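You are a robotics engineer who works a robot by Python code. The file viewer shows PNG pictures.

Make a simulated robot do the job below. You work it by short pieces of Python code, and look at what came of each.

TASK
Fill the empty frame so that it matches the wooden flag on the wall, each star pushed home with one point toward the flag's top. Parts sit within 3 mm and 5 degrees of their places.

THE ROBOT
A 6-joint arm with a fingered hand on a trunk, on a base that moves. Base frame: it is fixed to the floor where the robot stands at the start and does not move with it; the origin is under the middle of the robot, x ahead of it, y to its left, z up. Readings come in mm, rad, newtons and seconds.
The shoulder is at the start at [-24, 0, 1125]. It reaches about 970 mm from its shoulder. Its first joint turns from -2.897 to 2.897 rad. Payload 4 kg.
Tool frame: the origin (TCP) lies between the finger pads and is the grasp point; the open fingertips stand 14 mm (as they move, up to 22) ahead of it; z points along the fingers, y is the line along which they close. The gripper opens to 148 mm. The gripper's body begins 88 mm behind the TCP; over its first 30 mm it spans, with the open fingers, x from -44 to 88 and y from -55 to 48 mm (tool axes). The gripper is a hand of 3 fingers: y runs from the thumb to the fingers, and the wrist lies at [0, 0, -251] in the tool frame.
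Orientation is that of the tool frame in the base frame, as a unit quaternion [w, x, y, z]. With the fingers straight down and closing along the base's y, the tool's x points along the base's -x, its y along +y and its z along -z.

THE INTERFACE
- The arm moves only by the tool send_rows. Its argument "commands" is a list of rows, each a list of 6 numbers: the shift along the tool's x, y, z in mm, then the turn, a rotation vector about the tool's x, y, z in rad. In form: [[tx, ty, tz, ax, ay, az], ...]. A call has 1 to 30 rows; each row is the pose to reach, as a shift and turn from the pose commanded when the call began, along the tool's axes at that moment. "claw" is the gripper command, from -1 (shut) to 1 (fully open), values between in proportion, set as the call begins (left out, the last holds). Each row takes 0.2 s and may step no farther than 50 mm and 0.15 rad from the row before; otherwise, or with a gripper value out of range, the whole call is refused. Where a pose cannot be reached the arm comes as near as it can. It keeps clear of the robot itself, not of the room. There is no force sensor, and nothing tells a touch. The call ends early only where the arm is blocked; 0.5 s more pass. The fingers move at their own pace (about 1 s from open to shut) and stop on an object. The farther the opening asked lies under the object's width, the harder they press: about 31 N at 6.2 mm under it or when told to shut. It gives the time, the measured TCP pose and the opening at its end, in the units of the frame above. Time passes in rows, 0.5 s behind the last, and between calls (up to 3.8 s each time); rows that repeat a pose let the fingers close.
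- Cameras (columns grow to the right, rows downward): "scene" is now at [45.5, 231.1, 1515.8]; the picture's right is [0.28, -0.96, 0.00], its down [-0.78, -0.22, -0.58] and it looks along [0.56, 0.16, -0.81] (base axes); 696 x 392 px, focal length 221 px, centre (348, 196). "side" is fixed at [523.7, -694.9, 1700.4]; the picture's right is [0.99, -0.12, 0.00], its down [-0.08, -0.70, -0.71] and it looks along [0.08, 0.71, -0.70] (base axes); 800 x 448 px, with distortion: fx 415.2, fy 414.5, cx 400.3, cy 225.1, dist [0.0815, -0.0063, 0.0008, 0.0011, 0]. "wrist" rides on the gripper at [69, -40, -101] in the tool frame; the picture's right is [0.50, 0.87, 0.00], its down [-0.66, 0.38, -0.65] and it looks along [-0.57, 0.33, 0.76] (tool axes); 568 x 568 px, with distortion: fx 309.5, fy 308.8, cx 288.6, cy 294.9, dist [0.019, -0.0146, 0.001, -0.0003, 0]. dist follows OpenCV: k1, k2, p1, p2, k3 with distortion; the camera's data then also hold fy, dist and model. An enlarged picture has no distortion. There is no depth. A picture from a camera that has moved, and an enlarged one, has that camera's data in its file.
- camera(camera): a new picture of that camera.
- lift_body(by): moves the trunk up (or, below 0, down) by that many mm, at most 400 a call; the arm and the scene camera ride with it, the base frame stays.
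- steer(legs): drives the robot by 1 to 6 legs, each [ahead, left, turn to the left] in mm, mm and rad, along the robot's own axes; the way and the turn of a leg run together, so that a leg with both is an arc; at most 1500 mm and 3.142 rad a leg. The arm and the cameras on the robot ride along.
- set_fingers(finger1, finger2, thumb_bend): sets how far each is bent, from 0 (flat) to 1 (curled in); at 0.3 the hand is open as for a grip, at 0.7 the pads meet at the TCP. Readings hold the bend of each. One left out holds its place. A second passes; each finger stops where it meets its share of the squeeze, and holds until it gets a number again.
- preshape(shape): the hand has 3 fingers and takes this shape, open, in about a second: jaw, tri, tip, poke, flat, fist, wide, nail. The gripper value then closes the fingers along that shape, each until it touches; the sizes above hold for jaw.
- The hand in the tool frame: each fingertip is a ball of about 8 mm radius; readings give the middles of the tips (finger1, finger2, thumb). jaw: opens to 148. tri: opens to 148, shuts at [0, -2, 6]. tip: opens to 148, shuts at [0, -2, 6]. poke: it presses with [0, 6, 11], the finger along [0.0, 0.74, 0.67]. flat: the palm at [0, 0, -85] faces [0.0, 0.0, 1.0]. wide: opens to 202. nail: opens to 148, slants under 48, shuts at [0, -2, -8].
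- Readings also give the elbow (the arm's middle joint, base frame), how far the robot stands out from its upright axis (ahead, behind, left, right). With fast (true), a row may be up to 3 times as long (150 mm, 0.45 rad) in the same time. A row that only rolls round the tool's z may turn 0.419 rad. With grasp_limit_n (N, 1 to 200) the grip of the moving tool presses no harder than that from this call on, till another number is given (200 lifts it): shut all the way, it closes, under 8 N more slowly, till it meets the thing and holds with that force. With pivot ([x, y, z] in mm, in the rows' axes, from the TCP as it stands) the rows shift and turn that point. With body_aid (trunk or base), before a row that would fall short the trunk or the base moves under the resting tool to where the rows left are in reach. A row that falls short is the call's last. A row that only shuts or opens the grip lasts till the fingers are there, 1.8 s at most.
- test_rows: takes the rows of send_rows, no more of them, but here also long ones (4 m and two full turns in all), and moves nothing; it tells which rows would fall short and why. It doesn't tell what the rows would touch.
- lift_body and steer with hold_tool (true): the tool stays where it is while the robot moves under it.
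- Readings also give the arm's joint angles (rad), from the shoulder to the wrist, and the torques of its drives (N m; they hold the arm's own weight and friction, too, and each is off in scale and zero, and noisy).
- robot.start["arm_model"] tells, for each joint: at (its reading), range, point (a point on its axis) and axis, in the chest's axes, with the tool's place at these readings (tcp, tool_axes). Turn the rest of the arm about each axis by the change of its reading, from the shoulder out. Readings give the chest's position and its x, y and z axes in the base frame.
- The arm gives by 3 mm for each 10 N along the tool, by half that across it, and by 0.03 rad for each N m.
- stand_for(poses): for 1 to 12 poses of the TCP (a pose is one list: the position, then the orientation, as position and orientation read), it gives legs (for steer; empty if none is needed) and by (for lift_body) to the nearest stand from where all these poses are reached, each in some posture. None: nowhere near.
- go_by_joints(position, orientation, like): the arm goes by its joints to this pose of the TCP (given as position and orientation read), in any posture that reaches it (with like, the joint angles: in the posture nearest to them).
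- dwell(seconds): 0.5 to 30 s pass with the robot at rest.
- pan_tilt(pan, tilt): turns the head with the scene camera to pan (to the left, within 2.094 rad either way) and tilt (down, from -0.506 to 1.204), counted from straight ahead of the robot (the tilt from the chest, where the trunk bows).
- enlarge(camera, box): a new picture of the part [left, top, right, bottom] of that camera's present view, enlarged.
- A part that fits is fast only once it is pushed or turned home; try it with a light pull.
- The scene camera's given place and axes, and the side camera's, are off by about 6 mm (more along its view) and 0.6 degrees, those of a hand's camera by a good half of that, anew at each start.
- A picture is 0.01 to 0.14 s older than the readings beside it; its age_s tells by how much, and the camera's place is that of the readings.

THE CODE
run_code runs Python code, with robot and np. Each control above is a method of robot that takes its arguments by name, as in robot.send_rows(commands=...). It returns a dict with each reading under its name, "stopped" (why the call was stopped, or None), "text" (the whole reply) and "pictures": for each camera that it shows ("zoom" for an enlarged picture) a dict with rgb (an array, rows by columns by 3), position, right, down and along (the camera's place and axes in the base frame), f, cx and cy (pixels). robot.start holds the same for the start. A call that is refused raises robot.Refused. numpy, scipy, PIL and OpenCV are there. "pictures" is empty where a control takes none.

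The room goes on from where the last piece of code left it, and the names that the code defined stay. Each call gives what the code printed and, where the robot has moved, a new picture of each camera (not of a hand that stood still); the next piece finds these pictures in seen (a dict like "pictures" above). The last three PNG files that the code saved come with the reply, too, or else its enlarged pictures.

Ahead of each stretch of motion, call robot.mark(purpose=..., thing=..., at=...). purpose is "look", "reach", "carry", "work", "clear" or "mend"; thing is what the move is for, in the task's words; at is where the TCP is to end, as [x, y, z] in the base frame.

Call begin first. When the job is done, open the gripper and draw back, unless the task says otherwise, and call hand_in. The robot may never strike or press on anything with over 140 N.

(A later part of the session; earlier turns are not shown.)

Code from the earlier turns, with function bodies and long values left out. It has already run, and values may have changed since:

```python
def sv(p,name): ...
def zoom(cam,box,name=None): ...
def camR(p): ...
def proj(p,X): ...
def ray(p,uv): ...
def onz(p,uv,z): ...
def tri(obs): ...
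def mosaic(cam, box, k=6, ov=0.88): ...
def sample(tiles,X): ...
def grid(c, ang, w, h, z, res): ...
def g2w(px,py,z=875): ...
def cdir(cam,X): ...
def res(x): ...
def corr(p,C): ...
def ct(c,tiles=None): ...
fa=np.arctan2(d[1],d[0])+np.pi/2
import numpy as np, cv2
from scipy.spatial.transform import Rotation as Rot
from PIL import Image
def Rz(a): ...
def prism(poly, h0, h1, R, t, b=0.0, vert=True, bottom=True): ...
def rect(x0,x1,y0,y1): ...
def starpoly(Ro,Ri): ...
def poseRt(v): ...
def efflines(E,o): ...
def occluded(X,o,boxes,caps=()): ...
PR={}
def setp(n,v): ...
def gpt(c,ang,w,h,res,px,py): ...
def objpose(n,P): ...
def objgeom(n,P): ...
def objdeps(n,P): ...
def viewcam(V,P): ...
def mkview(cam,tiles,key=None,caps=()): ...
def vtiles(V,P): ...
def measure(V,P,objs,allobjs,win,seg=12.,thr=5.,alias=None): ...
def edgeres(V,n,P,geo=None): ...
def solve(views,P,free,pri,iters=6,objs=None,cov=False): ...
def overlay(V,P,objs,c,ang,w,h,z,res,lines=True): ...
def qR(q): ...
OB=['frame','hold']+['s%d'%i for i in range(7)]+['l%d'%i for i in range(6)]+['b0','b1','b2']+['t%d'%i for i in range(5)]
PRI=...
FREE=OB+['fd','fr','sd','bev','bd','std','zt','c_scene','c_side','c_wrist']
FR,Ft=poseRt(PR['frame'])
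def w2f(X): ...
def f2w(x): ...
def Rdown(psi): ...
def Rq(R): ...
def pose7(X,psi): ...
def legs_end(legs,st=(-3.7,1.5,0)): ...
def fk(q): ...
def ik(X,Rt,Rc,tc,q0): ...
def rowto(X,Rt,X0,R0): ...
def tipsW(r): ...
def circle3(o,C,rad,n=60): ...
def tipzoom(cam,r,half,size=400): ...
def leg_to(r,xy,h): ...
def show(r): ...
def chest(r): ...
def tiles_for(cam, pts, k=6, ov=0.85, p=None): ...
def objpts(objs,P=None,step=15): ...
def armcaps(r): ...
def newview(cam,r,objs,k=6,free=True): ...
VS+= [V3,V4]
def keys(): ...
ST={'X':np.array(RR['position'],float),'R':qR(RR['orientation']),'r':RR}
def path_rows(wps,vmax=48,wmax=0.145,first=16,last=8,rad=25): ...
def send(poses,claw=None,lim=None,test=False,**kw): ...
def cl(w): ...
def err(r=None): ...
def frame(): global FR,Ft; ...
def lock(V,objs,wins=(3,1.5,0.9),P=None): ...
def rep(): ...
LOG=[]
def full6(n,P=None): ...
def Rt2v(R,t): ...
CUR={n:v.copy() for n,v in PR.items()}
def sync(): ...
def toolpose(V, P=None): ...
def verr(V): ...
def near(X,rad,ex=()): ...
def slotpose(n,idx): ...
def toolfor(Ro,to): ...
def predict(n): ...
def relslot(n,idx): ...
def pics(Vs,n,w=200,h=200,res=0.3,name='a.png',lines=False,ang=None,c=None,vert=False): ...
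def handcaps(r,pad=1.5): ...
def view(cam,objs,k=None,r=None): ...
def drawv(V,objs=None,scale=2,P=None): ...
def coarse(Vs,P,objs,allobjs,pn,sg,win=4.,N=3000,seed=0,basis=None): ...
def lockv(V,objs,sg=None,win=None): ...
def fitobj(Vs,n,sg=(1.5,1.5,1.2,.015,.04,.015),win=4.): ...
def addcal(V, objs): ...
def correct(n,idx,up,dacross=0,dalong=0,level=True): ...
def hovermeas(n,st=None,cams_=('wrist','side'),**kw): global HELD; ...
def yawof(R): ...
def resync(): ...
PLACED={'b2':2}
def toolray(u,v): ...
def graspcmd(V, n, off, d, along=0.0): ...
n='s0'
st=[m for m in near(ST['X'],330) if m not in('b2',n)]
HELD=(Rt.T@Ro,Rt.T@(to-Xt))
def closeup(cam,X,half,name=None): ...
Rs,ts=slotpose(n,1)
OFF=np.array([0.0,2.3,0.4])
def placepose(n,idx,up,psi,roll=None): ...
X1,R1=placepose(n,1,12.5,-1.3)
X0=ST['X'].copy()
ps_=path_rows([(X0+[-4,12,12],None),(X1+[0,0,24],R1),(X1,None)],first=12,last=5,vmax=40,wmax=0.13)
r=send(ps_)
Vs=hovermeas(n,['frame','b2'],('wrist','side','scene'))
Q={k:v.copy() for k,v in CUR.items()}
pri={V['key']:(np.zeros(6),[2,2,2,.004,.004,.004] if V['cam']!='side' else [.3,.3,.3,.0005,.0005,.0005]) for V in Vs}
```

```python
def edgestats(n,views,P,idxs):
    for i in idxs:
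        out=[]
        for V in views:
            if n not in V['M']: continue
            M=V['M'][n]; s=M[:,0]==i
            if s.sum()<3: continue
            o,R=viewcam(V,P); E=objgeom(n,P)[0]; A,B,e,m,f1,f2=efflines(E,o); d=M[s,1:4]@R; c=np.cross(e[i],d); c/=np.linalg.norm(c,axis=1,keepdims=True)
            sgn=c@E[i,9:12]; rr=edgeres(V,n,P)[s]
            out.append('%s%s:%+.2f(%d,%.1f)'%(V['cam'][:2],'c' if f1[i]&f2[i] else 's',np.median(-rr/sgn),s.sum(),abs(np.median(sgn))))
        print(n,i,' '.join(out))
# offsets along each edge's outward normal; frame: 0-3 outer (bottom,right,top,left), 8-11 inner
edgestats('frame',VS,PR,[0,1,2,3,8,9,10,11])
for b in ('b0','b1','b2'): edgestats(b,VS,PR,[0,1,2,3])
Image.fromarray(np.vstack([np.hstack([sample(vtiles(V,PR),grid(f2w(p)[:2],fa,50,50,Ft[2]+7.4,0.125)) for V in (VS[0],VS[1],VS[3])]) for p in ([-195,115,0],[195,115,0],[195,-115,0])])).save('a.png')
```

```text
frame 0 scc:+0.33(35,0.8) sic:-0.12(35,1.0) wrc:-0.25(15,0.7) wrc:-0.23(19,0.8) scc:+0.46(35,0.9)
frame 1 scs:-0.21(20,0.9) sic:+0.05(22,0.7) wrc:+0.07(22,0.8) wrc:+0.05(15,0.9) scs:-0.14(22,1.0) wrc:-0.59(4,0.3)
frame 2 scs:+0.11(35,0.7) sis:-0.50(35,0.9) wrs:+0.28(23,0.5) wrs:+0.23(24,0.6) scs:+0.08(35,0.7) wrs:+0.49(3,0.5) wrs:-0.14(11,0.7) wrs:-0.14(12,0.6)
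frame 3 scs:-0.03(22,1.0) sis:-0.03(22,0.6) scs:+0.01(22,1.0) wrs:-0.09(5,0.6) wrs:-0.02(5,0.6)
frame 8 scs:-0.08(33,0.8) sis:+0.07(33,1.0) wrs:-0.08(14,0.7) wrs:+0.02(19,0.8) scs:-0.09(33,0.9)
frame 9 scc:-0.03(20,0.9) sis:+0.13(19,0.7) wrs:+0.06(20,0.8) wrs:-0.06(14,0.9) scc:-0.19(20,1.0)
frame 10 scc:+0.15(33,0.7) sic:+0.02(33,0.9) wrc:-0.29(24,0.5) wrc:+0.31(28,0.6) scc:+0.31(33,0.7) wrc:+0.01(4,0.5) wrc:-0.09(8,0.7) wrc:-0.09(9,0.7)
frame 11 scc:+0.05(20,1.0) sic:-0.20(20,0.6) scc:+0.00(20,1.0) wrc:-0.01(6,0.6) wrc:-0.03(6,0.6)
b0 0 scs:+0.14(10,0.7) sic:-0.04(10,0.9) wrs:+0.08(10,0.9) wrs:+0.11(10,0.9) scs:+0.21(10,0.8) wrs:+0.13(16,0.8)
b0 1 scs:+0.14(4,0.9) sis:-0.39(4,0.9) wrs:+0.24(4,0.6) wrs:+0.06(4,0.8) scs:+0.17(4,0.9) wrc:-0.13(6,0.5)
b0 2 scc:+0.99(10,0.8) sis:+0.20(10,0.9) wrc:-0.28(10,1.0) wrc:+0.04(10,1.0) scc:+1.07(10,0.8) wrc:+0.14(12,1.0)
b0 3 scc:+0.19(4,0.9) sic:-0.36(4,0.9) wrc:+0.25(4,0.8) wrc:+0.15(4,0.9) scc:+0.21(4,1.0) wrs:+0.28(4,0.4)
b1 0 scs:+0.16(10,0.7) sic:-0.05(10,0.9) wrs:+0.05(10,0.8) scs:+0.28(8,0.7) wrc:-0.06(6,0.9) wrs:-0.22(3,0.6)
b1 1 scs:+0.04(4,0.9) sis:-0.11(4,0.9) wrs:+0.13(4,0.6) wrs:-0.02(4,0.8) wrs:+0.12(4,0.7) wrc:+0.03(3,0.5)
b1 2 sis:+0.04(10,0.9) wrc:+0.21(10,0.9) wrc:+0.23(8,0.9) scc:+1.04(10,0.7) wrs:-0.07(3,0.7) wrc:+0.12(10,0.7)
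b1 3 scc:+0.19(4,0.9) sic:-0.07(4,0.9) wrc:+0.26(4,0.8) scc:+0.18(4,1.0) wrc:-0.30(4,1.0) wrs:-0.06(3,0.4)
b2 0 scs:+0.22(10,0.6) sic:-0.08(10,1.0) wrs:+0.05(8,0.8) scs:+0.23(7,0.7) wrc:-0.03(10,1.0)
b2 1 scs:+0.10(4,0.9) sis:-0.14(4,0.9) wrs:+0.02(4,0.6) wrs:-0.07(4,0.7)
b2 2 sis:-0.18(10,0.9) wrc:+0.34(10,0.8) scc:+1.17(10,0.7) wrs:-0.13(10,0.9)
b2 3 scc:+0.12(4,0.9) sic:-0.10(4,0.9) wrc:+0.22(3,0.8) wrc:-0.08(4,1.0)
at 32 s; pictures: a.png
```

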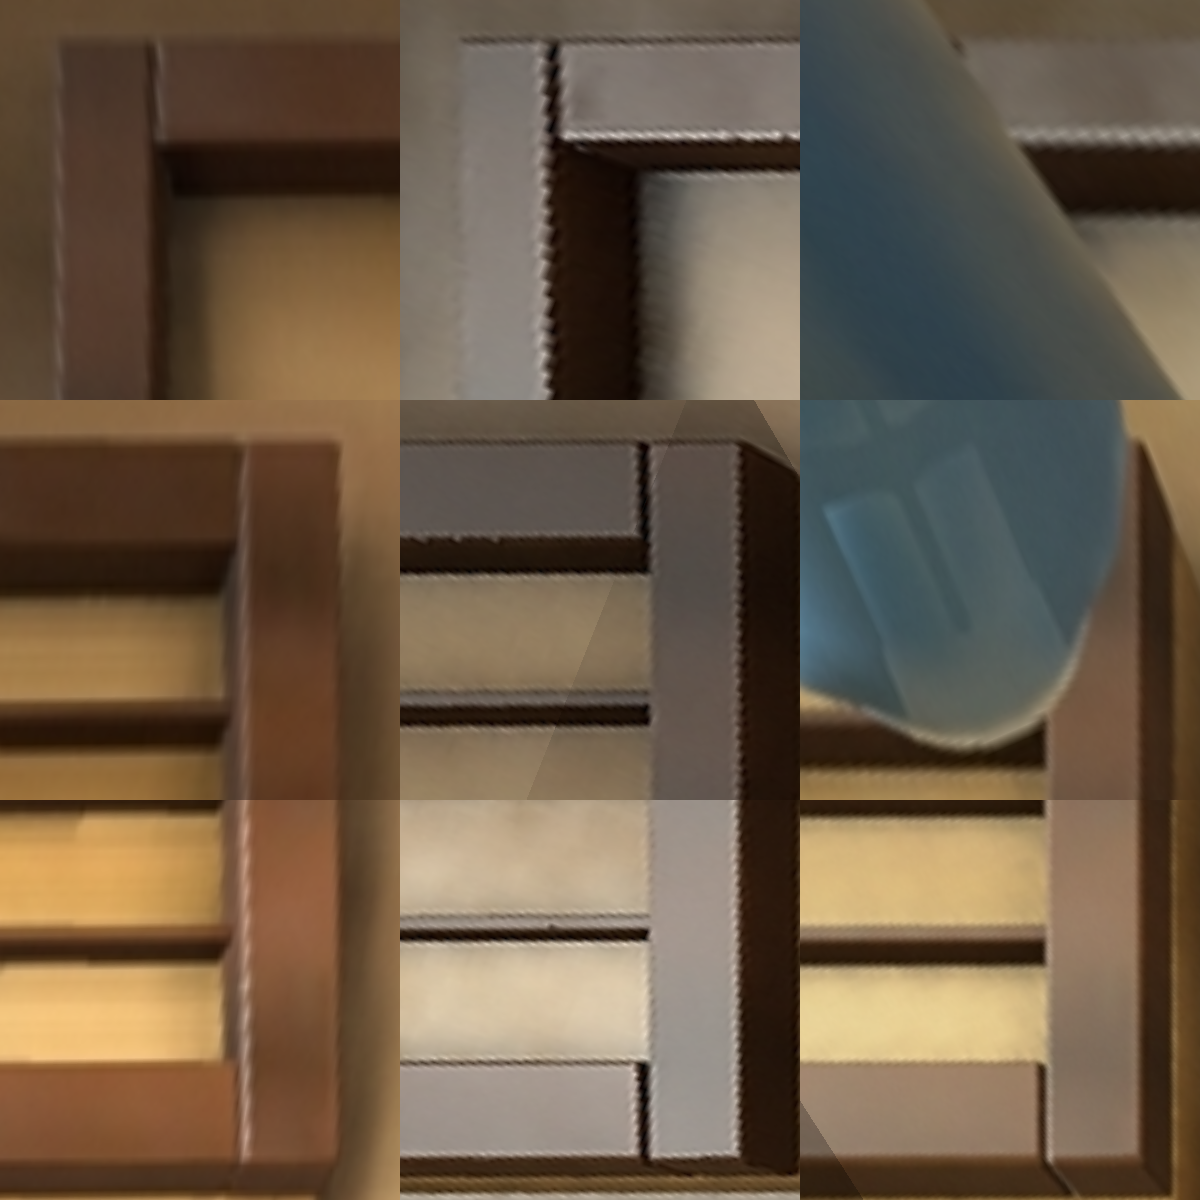

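```python
PR['sd'][:2]=[15.5,18.0]; PR['bev'][0]=0.9; FREE=[f for f in FREE if f not in('bev',)]; PRI['sd']=(PR['sd'].copy(),[.003,.003,.3,.3])
print(solve(VS,PR,FREE+keys(),PRI,5),PR['sd'],PR['zt'],PR['frame'],PR['c_wrist'])
keepn=CUR[n].copy(); resync(); CUR[n]=keepn
def slotpose(n,idx):
    ox,oy,ix,iy,bh,bb,rh,rw,pt=CUR['fd']; fr=CUR['fr']; FR,Ft=poseRt(CUR['frame'])
    if n[0]=='b': p=[[(fr[0]-1-(ix-.45))/2+0.2,(fr[0]+fr[1])/2,(fr[1]+fr[2])/2][idx],3*pt,0]; a=np.pi/2
    else: p=[(fr[2]+rw/2+ix-0.45)/2 if n[0]=='s' else 0,(7-idx)*pt,0]; a=0
    return FR@Rz(a),Ft+FR@p
def jointfit(Vs,n,st):
    pri={V['key']:(np.zeros(6),[1.5,1.5,1.5,.004,.004,.004] if V['cam']!='side' else [.3,.3,.3,.0005,.0005,.0005]) for V in Vs}
    pri[n]=(CUR[n].copy(),[1,1,1,.01,.03,.01])
    for it in range(2):
        for V in Vs: measure(V,CUR,st+[n],OB,0.5 if V['cam']=='wrist' else 0.7)
        inf=solve(Vs,CUR,[n]+[V['key'] for V in Vs],pri,5,objs=st+[n],cov=True)
    print(' joint',inf['med'],'sd',(inf['sd'][n]*[1,1,1,1e3,1e3,1e3]).round(2),[round(float(np.median(abs(edgeres(V,n,CUR)))),2) for V in Vs if n in V['M']])
def hovermeas(n,st=None,cams_=('wrist','side','scene'),**kw):
    global HELD
    st=st or ['frame']+list(PLACED); Vs=[]; predict(n)
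    for c in cams_:
        V=view(c,st+[n])
        if V is None: continue
        lockv(V,st); V['st']={m:CUR[m].copy() for m in st}
        if c=='wrist':
            Xt,Rt=toolpose(V); CUR[n]=Rt2v(Rt@HELD[0],Xt+Rt@HELD[1]); LOG.append(V)
        Vs.append(V)
    fitobj(Vs,n,**kw); jointfit(Vs,n,st); Vs[0]['verr']=verr(Vs[0])
    Xt,Rt=toolpose(Vs[0]); Ro,to=poseRt(CUR[n]); HELD=(Rt.T@Ro,Rt.T@(to-Xt)); print(' held',HELD[1].round(2)); return Vs
jointfit(Vs,n,['frame','b2']); relslot(n,1)
Xt,Rt=toolpose(Vs[0]); Ro,to=poseRt(CUR[n]); HELD=(Rt.T@Ro,Rt.T@(to-Xt))
X,R=correct(n,1,8.8); print(X-ST['X'])
r=send([(X,R)]); err()
Vs=hovermeas(n); relslot(n,1); pics(Vs,n,280,70,0.2,'b.png',vert=True)
```

```text
{'n': 12100, 'med': 0.102} [ 15.491  18.    236.664 400.115] [845.111 844.806] [596.836 355.17  851.512  -1.298] [ 1.867 -3.982 -6.914 -0.007 -0.001  0.002]
 joint 0.103 sd [0.1  0.25 0.18 1.01 3.96 1.87] [0.09, 0.32, 0.33]
 in slot axes: along,across,up [ 1.39 -0.15 14.26] roll,pitch,yaw mrad [ 2.1 -3.6  6.1]
[-0.199  1.282 -5.463]
t 32.1 pos [732.8, 308.0, 882.2] err [0.21 0.33 0.53] [-3.6  0.9  5.7] w 21.4 tips [[5.7, 7.5, 1.1], [-6.5, 6.1, 2.3], [0.0, -18.9, 5.0]] chest 1128.4
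 lock wrist 0.446 {'n': 486, 'med': 0.05} [ 0.3  -0.16  0.52  2.59 -3.8  -3.48]
 lock side 0.737 {'n': 1118, 'med': 0.121} [-0.19  0.06 -0.15  0.04  0.18 -0.36]
 lock scene 0.669 {'n': 803, 'med': 0.1} [ 0.41 -1.58  0.05 -2.22 -0.22 -0.79]
 fit s0 0.468 0.142 [128, 38, 24] moved [ 0.15 -0.44 -0.38  2.25 25.57 -4.77] sd [0.09 0.16 0.15 0.83 3.97 1.52]
 joint 0.101 sd [0.09 0.17 0.15 0.86 3.95 1.5 ] [0.07, 0.24, 0.26]
 tool seen-cmd [0.08 2.1  0.2 ] [-6.4  5.6  7.5]
 held [-0.99 -8.03 20.94]
 in slot axes: along,across,up [-0.77 -0.7   8.55] roll,pitch,yaw mrad [-35.   -1.7   6.7]
at 32 s; pictures: scene, wrist, side, b.png
```

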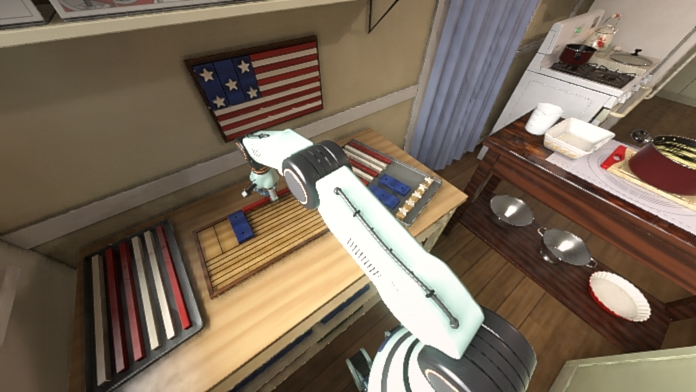

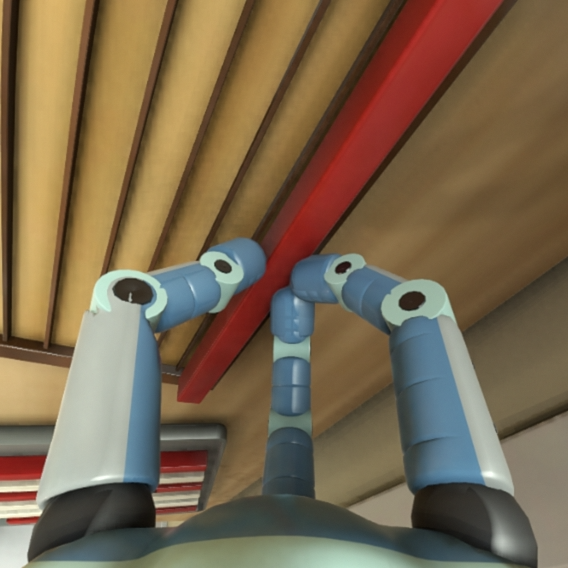

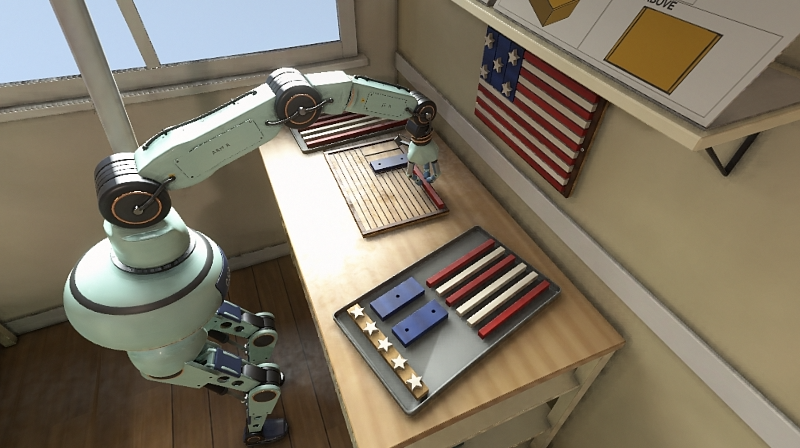

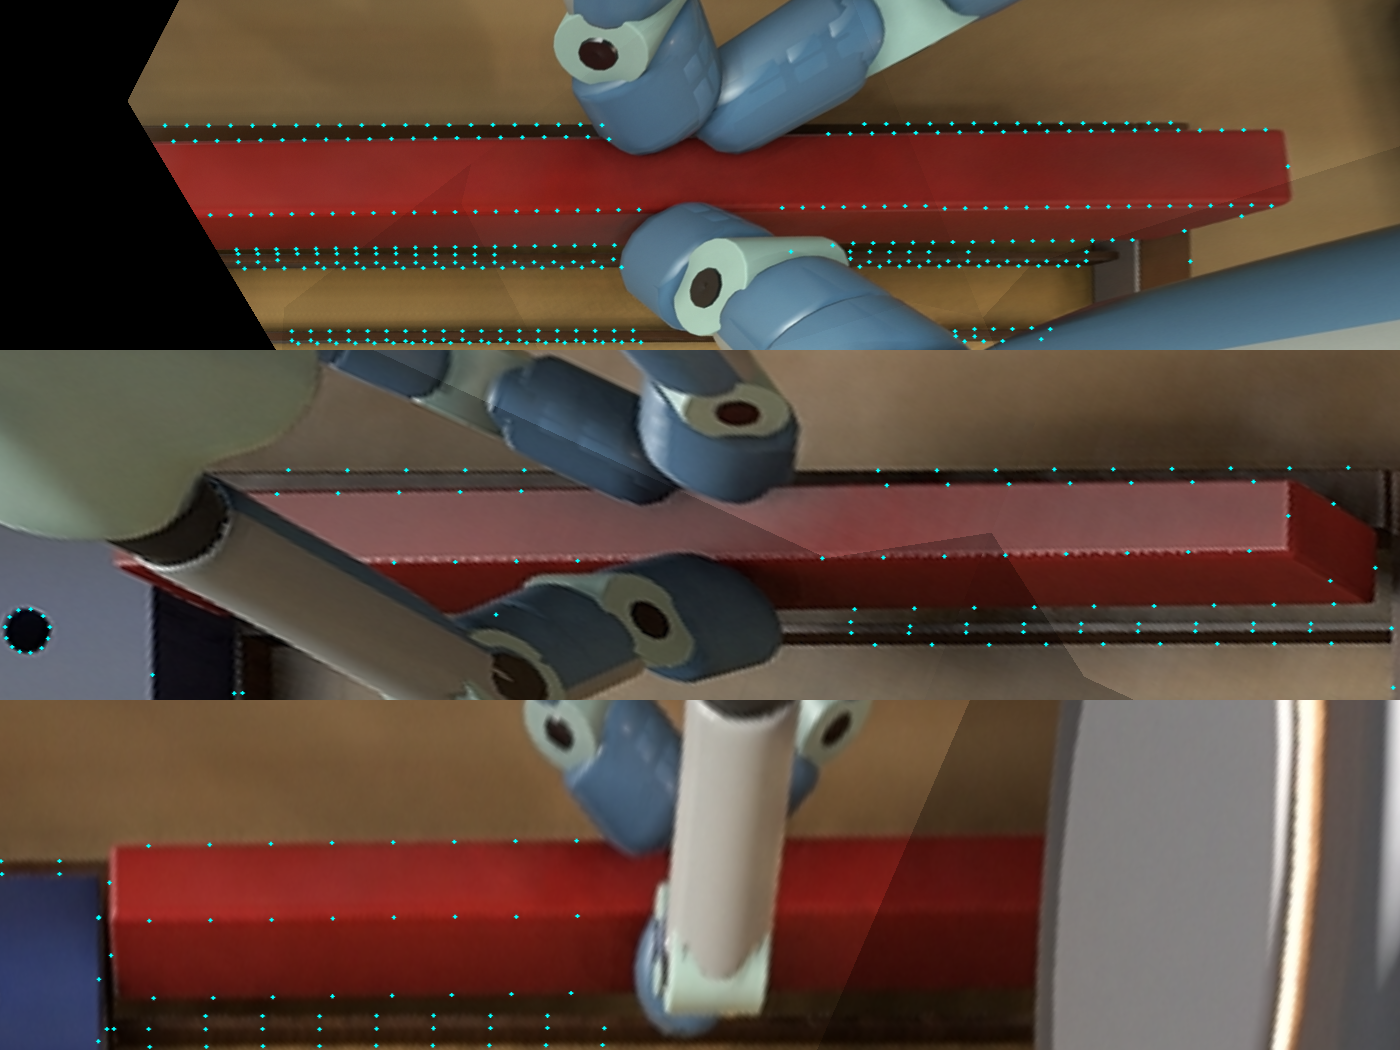

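```python
Rs,ts=slotpose(n,1)
X,R=correct(n,1,6.0,-0.6,-0.7)
r=send([(X,R),(X+Rs@[1.0,1.1,-0.3],R),(X+Rs@[1.0,1.1,-3],R),(X+Rs@[0.8,0.9,-5.3],R)]); err()
Vs=hovermeas(n); relslot(n,1); pics(Vs,n,280,70,0.2,'b.png',vert=True)
```

```text
t 33.2 pos [732.8, 308.3, 874.3] err [-0.99  1.26  0.48] [-4.7  0.5  4.1] w 21.4 tips [[7.1, 7.9, 1.7], [-6.5, 6.1, 2.3], [0.0, -18.9, 5.0]] chest 1128.4
 lock wrist 0.418 {'n': 434, 'med': 0.045} [ 0.41 -0.61 -0.96  2.37 -3.1  -3.21]
 lock side 0.745 {'n': 1107, 'med': 0.121} [-0.22  0.07 -0.22  0.05  0.22 -0.41]
 lock scene 0.681 {'n': 831, 'med': 0.099} [ 0.48 -1.66  0.05 -2.4  -0.42 -0.9 ]
 fit s0 0.485 0.073 [91, 26, 15] moved [ 0.13  0.04 -0.44  1.83 17.46  1.14] sd [0.23 0.24 0.25 1.46 7.6  2.36]
 joint 0.094 sd [0.23 0.24 0.26 1.51 7.52 2.4 ] [0.05, 0.26, 0.5]
 tool seen-cmd [-0.43  2.37 -0.12] [-8.1  6.   5.8]
 held [-0.93 -7.99 21.35]
 in slot axes: along,across,up [-0.34 -0.06 -0.01] roll,pitch,yaw mrad [-55.   -2.4   0.2]
at 33 s; pictures: scene, wrist, side, b.png
```

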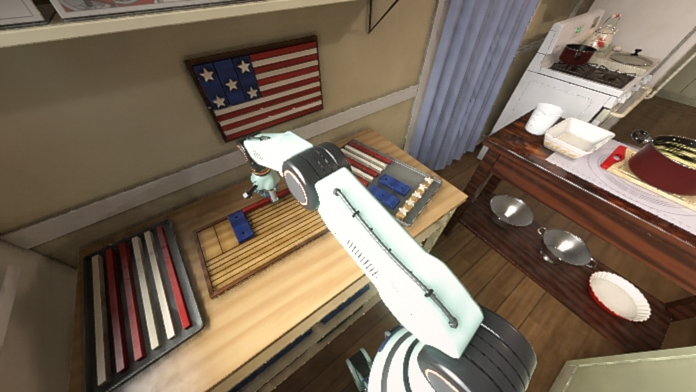

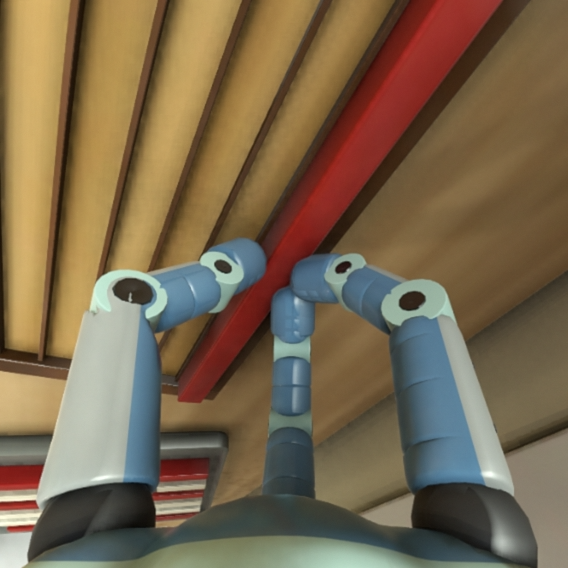

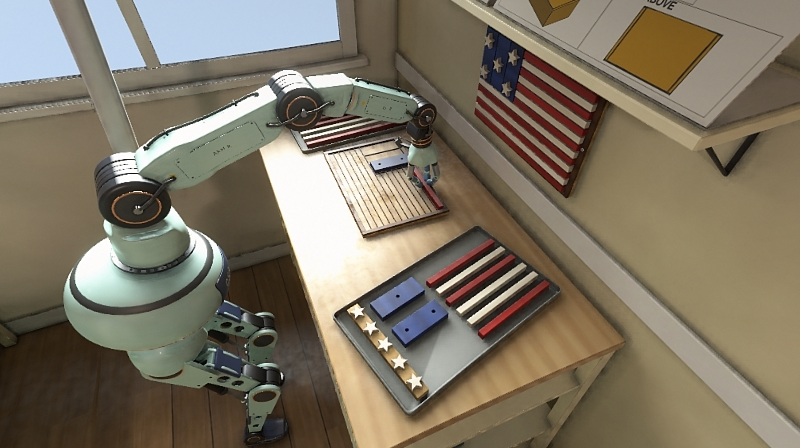

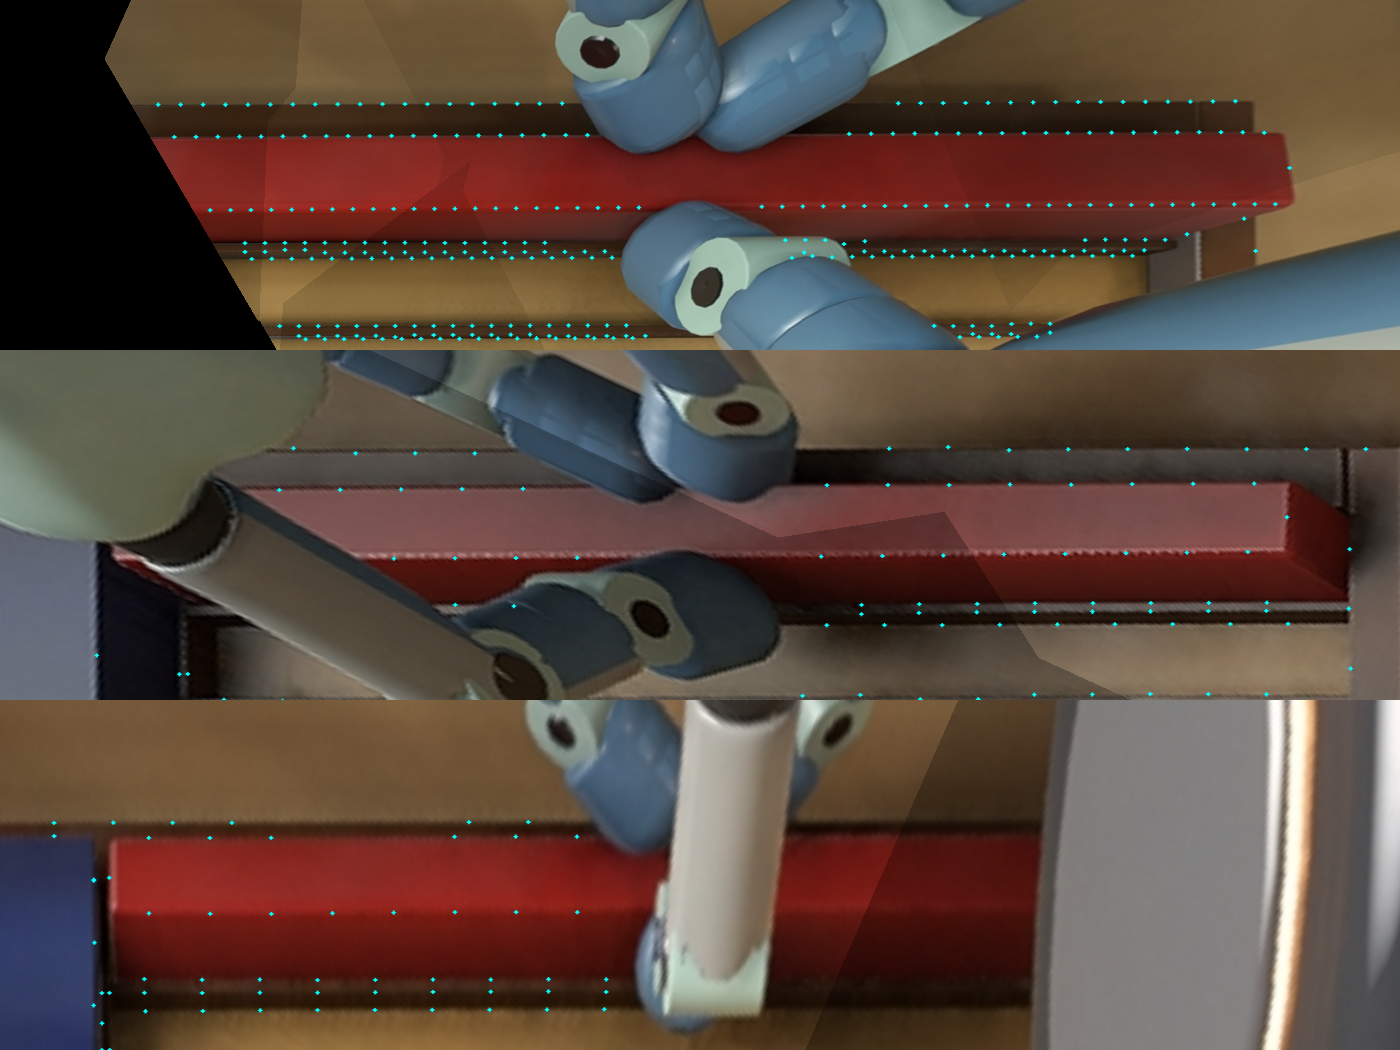

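```python
def release(thing,w,up=22,wait=2):
    X0=ST['X'].copy(); R0_=ST['R'].copy()
    robot.mark(purpose='clear',thing=thing,at=(X0+[0,0,up]).tolist())
    r=send([(X0,R0_)]*wait+[(X0+[0,0,6],R0_),(X0+[0,0,up],R0_)],claw=cl(w)); err()
def place_done(n,idx):
    Rs,ts=slotpose(n,idx); Ro,to=poseRt(CUR[n])
    if (Rs.T@Ro)[0,0]<0: Rs=Rs@Rz(np.pi)
    CUR[n]=Rt2v(Rs,ts); PLACED[n]=idx
def shoulder():
    Rc,tc=chest(ST['r']); return tc+Rc@[30,0,0]
def reachd(X,R): return np.linalg.norm(X+R@[0,0,-251]-shoulder())
def grasppose(n,psi,off,zrel,along=0.,tilt=0.):
    Rb,tb=objpose(n,CUR); a=np.arctan2(Rb[1,0],Rb[0,0])
    if np.cos(a-psi)<0: a+=np.pi
    Rg=Rdown(a); return tb+Rb@[along,0,zrel]+Rg@[0,off,0], Rg@Rot.from_rotvec([tilt,0,0]).as_matrix()
for al in (0,-10,-20,-25):
    for tl in (0,-0.05): print(al,tl,reachd(*grasppose('s2',-2.6,6.4,18.8,al,tl)))
release('red stripe',33); place_done('s0',1)
```

```text
0 0 738.0489808405972
0 -0.05 730.4287086180165
-10 0 730.176021209659
-10 -0.05 722.4727138121601
-20 0 722.3556920100322
-20 -0.05 714.568083553157
-25 0 718.4658013393224
-25 -0.05 710.6355661995068
t 35.1 pos [733.5, 307.6, 894.8] err [-0.29  0.56 -1.02] [-4.7  0.5  4.1] w 33.5 tips [[21.0, 12.5, 5.8], [-21.0, 12.4, 6.6], [0.0, -25.0, 5.9]] chest 1128.4
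at 35 s; pictures: scene, wrist, side
```

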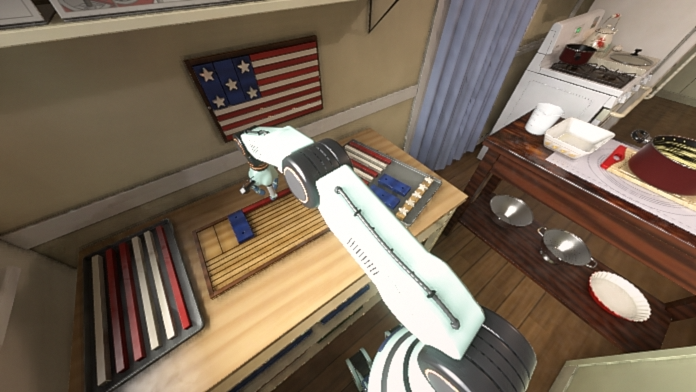

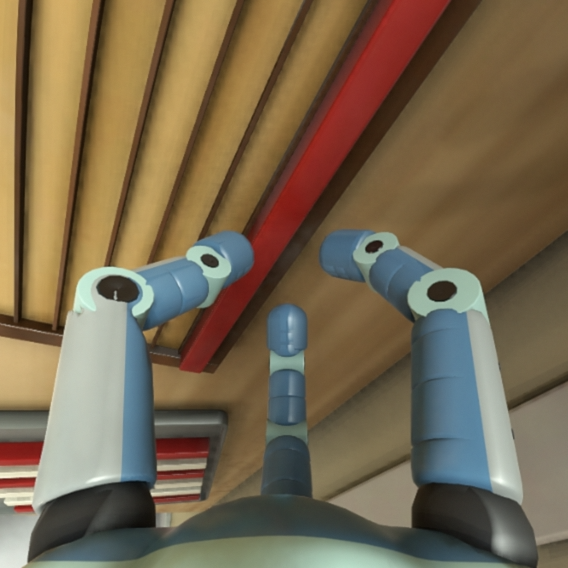

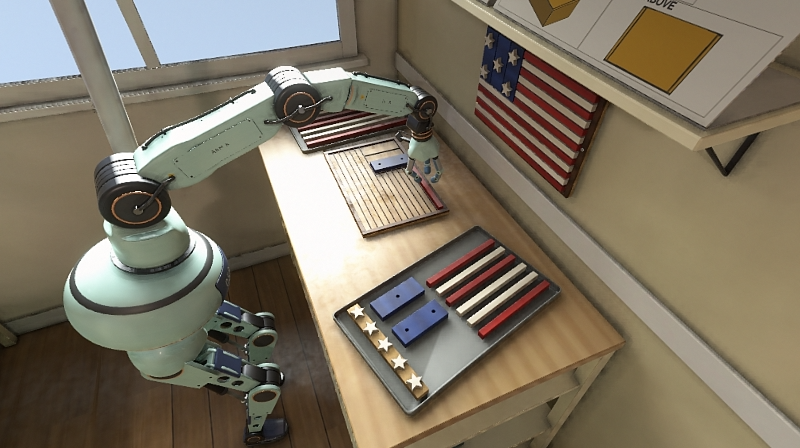

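```python
Vs=[view(c,['frame','b2','s0']) for c in ('wrist','side','scene')]
for V in Vs: lockv(V,['frame','b2'])
fitobj(Vs,'s0',sg=(.7,.7,.5,.004,.01,.004)); relslot('s0',1)
for V in Vs:
    M=V['M']['s0']; rr=edgeres(V,'s0',CUR); print(V['cam'],{int(i):(int((M[:,0]==i).sum()),round(float(np.median(rr[M[:,0]==i])),2)) for i in np.unique(M[:,0])})
print('shoulder',w2f(shoulder()),'origin',w2f([*ST['r']['robot x, y, heading'][:2],0]))
def rowpose(n,idx,tilt):
    Rs,ts=slotpose(n,idx); R=Rdown(-1.2985)@Rot.from_rotvec([-tilt,0,0]).as_matrix(); return ts-R@[0,-8,21],R
for x in (400,420,440,460,480,500):
    S=f2w([x,-600,w2f(shoulder())[2]]); f=lambda X,R:round(float(np.linalg.norm(X+R@[0,0,-251]-S)))
    print(x,'rows',[f(*rowpose('s1',i,0.35)) for i in (2,3,4,7)],'picks',[f(*grasppose(m,-2.6,6.4,18.8)) for m in ('s2','s4','s5','s6')],f(*grasppose('s6',-2.6,6.4,18.8,-15)))
```

```text
lock wrist 0.469 {'n': 455, 'med': 0.067} [ 0.01  0.05  0.02  2.53 -2.6  -4.07]
 lock side 0.743 {'n': 1137, 'med': 0.124} [-0.21  0.07 -0.18  0.05  0.21 -0.39]
 lock scene 0.674 {'n': 840, 'med': 0.101} [ 0.4  -1.47 -0.01 -2.14 -0.2  -0.78]
 fit s0 0.462 0.067 [81, 20, 18] moved [ -0.16   0.15  -0.38   0.22 -10.86   1.62] sd [0.16 0.25 0.21 1.05 7.17 2.15]
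 in slot axes: along,across,up [-0.19 -0.11 -0.38] roll,pitch,yaw mrad [10.9 -1.6  0.2]
wrist {0: (43, 0.0), 2: (37, 0.07), 11: (1, 0.05)}
side {0: (10, 0.19), 2: (9, -0.14), 3: (1, -0.07)}
scene {0: (9, -0.0), 1: (1, 0.01), 2: (8, 0.69)}
shoulder [ 168.024 -597.979  272.919] origin [ 172.058 -572.781 -851.512]
400 rows [687, 671, 654, 605] picks [688, 715, 731, 749] 736
420 rows [697, 680, 664, 615] picks [687, 713, 728, 745] 731
440 rows [707, 690, 674, 627] picks [687, 710, 724, 740] 727
460 rows [717, 701, 685, 638] picks [687, 708, 722, 737] 723
480 rows [728, 712, 696, 650] picks [688, 707, 720, 734] 720
500 rows [739, 723, 708, 663] picks [689, 707, 718, 731] 717
at 35 s; pictures: 468_zoom.png, 469_zoom.png, 470_zoom.png
```

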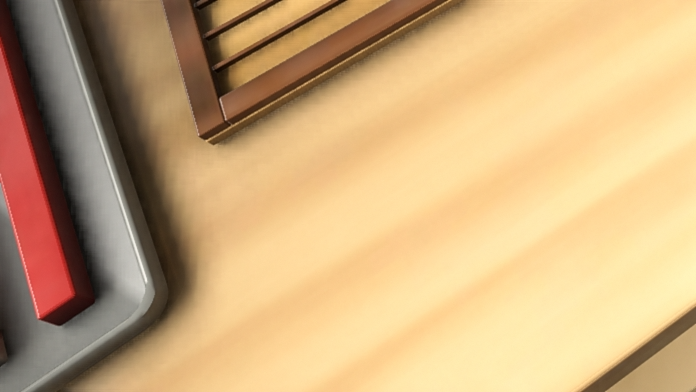

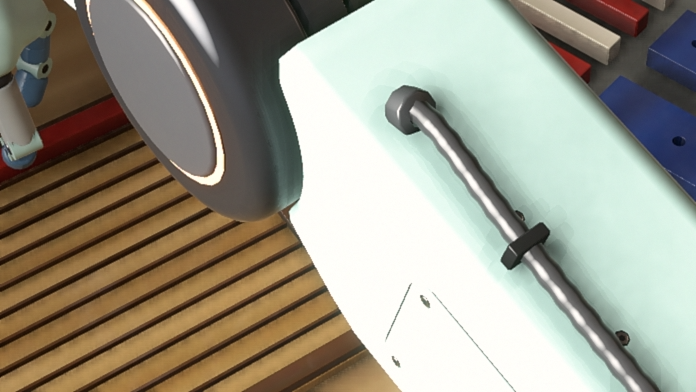

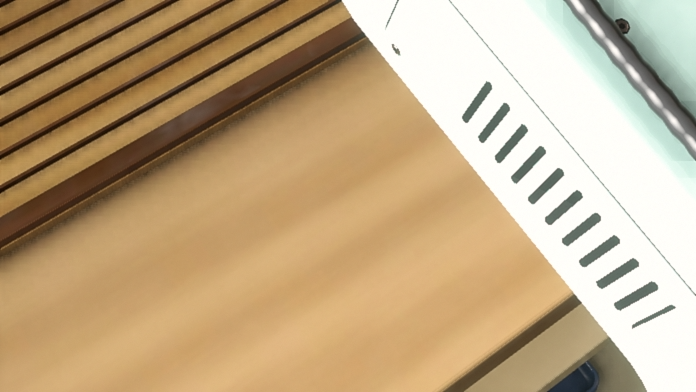

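```python
Rs,ts=slotpose('s0',1); place_done('s0',1)
p=corr(seen['scene'],PR['c_scene'])
for uv,zs_ in [((465,218),(0,)),((486,143),(700,800,900)),((690,262),(700,800,900)),((478,222),(0,150)),((620,335),(0,150))]:
    print(uv,[w2f(onz(p,uv,z)).round() for z in zs_])
```

```text
(465, 218) [array([1421., -202., -852.])]
(486, 143) [array([1365.,  -67., -152.]), array([1200., -121.,  -52.]), array([1036., -175.,   48.])]
(690, 262) [array([1318., -984., -152.]), array([1159., -927.,  -52.]), array([1000., -871.,   48.])]
(478, 222) [array([1475., -289., -852.]), array([1330., -311., -702.])]
(620, 335) [array([ 1454., -1252.,  -852.]), array([ 1311., -1179.,  -702.])]
at 35 s; pictures: none, as the robot has not moved
```

```python
def rebase(r):
    ST['r']=r; ST['X']=np.array(r['position'],float); ST['R']=qR(r['orientation'])
n='s2'; G,Rg=grasppose(n,-2.6,6.4,18.8)
robot.mark(purpose='reach',thing='white stripe',at=(G-OFF).tolist())
o=w2f([*ST['r']['robot x, y, heading'][:2],0]); tgt=np.array([446,-575.,0]); disp=FR@np.r_[tgt[:2]-o[:2],0]
ps_=path_rows([(ST['X']+[0,0,22],None),(G-OFF-disp+[0,0,62],Rg)],first=20,last=15)
print(len(ps_),send(ps_,test=True).split('\n')[0])
r=send(ps_,claw=cl(27)); err()
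r=robot.steer(legs=[leg_to(r,f2w(tgt),r['robot x, y, heading'][2])]); rebase(r); show(r); print('shoulder',w2f(shoulder()))
if not r['stopped']:
    r=send(path_rows([(G-OFF+[0,0,20],Rg)],first=20,last=10)); err()
    robot.mark(purpose='look',thing='frame and tray',at=r['position'])
    r=robot.pan_tilt(pan=0.05,tilt=0.85); ST['r']=r
```

```text
12 every row is in reach
t 37.9 pos [728.0, 214.4, 926.2] err [-0.07  0.86  0.69] [5.2 3.6 5. ] w 26.8 tips [[18.5, 10.0, 5.4], [-19.0, 10.8, 5.8], [-0.3, -21.9, 6.1]] chest 1128.4
{'stopped': None, 'time': 41.0, 'position': [802.1, -50.6, 925.9], 'orientation': [-0.002, 0.962, 0.274, 0.0], 'gripper_width': 26.8, 'fingertips': [[18.5, 10.0, 5.4], [-19.0, 10.8, 5.8], [-0.3, -21.9, 6.1]], 'joint angles': [-0.108, 0.958, 0.0, 0.846, -0.01, 1.204, 1.288], 'robot x, y, heading': [162.7, -226.0, 0.163], 'chest position': [109.4, -237.5, 1128.8], 'stands out': [730.0, 278.0, 359.0, 260.0]}
shoulder [ 442.928 -599.411  273.325]
t 42.1 pos [797.9, -52.0, 882.8] err [-1.76 -1.11 -0.71] [3.3 3.  5. ] w 26.8 tips [[18.5, 10.0, 5.4], [-19.0, 10.8, 5.8], [-0.3, -21.9, 6.1]] chest 1128.6
at 43 s; pictures: scene, wrist, side
```

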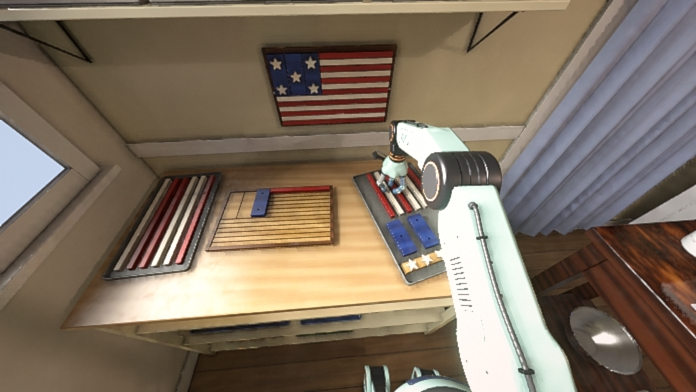

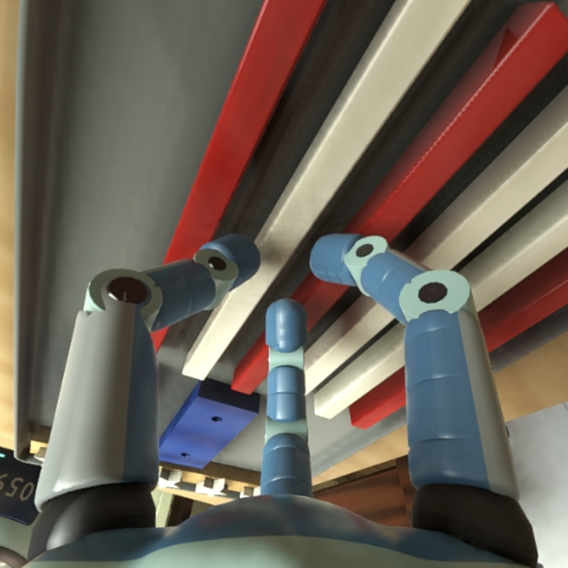

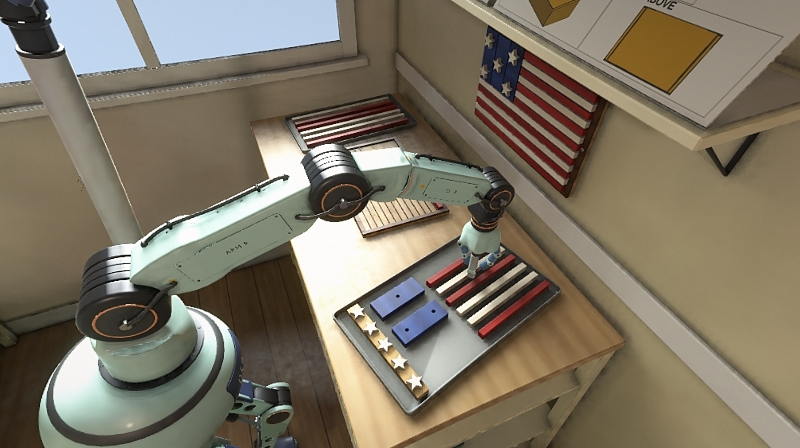

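```python
def statics(ex=()): return [m for m in near(ST['X'],340) if m not in ex]
def look_pick(n):
    global OFF
    st=statics([n]); V=view('wrist',st+[n]); lockv(V,st,sg=[2,2,1.5,.003,.003,.003],win=5); e,a=verr(V); V['verr']=(e,a); LOG.append(V)
    mu=CUR[n].copy()
    if len(mu)==3:
        coarse([V],CUR,[n],OB,n,[1.5,1.5,.008],4.); measure(V,CUR,[n],OB,0.6); solve([V],CUR,[n],{n:(mu,[1,1,.01])},4,objs=[n]); print(' part moved',((CUR[n]-mu)*[1,1,1e3]).round(2))
    OFF=e; return V
def pick_stripe(n,V,psi,along=0.,pitch=0.,zrel=18.8,off=6.0,wclose=19):
    global HELD
    G,Rg=grasppose(n,psi,off,zrel,along); Rg=Rg@Rot.from_rotvec([0,pitch,0]).as_matrix(); e,a=V['verr']
    Gc=G-e; Rc=Rot.from_rotvec(-0.6*a).as_matrix()@Rg
    r=send(path_rows([(Gc+[0,0,9],Rc),(Gc,None)],first=12,last=6,rad=3)); err()
    r=send([(ST['X'],ST['R'])]*3,claw=cl(wclose),lim=10); err()
    CUR[n]=full6(n,CUR); Ro,to=poseRt(CUR[n]); HELD=(Rg.T@Ro,Rg.T@(to-G))
def rollheld(a,dy=0,dz=0):
    # expected settling in the grip: roll about the tool's x through the finger contact
    global HELD
    Q=Rot.from_rotvec([a,0,0]).as_matrix(); c=np.array([0,-5.5,3.]); HELD=(Q@HELD[0],c+Q@(HELD[1]-c)+[0,dy,dz])
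def heldinfo():
    R,t=HELD; R=R if R[0,0]>0 else R@Rz(np.pi); up=R[:,2]
    print(' in hand: roll %.3f pitch %.3f yaw %.3f'%(np.arctan2(up[1],-up[2]),R[2,0],R[1,0]),'top centre',(t+18*up).round(1))
V=look_pick(n)
pick_stripe(n,V,-2.6)
robot.mark(purpose='carry',thing='white stripe',at=(slotpose(n,2)[1]+[0,0,22]).tolist())
X0=ST['X'].copy(); r=send([(X0+[0,0,6],ST['R']),(X0+[0,0,16],ST['R']),(X0+[0,0,28],ST['R'])]); err()
rollheld(0.08,0,0.8); heldinfo()
Vs=hovermeas(n,statics([n]),sg=(1.5,1.5,1.2,.015,.07,.015)); heldinfo()
Image.fromarray(drawv(Vs[0])).save('a.png'); closeup('scene',tipsW(r).mean(0),24,'c.png');
```

```text
lock wrist 0.542 {'n': 380, 'med': 0.074} [-1.52 -0.14 -0.32 -0.99  0.71 -0.45]
 tool seen-cmd [-1.3   0.58 -0.62] [3.1 1.3 5.1]
 part moved [0.35 0.8  1.44]
t 44.5 pos [800.5, -47.5, 863.0] err [-0.61  0.53 -1.53] [ 1.3  2.7 -1.7] w 26.8 tips [[18.5, 10.0, 5.4], [-19.0, 10.8, 5.8], [-0.3, -21.9, 6.1]] chest 1128.6
t 45.6 pos [800.5, -47.5, 862.8] err [-0.61  0.53 -1.73] [ 1.3  2.7 -1.7] w 22.0 tips [[8.5, 7.8, 2.3], [-7.8, 7.9, 2.1], [-0.1, -19.1, 5.8]] chest 1128.6
t 46.7 pos [800.5, -48.9, 892.4] err [-0.61 -0.87 -0.13] [ 1.3  2.7 -1.7] w 21.9 tips [[8.5, 7.8, 2.3], [-7.8, 7.9, 2.1], [-0.1, -19.1, 5.8]] chest 1128.6
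 in hand: roll 0.080 pitch 0.000 yaw 0.000 top centre [ 0.  -5.8  1.6]
 lock wrist 0.521 {'n': 348, 'med': 0.096} [-1.5   0.1  -1.56  0.45  1.53 -1.47]
 lock side 0.695 {'n': 668, 'med': 0.083} [-0.16  0.1   0.06  0.09  0.16 -0.11]
 lock scene 0.698 {'n': 1320, 'med': 0.082} [-0.24 -0.55  0.27 -0.82  0.88 -0.35]
 fit s2 0.682 0.101 [134, 31, 42] moved [   0.95   -2.86    0.96   -0.06 -175.     -7.01] sd [0.11 0.07 0.08 0.36 2.39 1.04]
 joint 0.093 sd [0.12 0.07 0.09 0.37 2.47 1.05] [0.08, 0.13, 0.2]
 tool seen-cmd [-0.76  0.25  0.25] [1.  1.2 1.2]
 held [-0.63 -4.32 18.56]
 in hand: roll -0.096 pitch -0.007 yaw -0.000 top centre [-0.7 -6.   0.6]
at 47 s; pictures: scene, wrist, side, a.png, c.png
```

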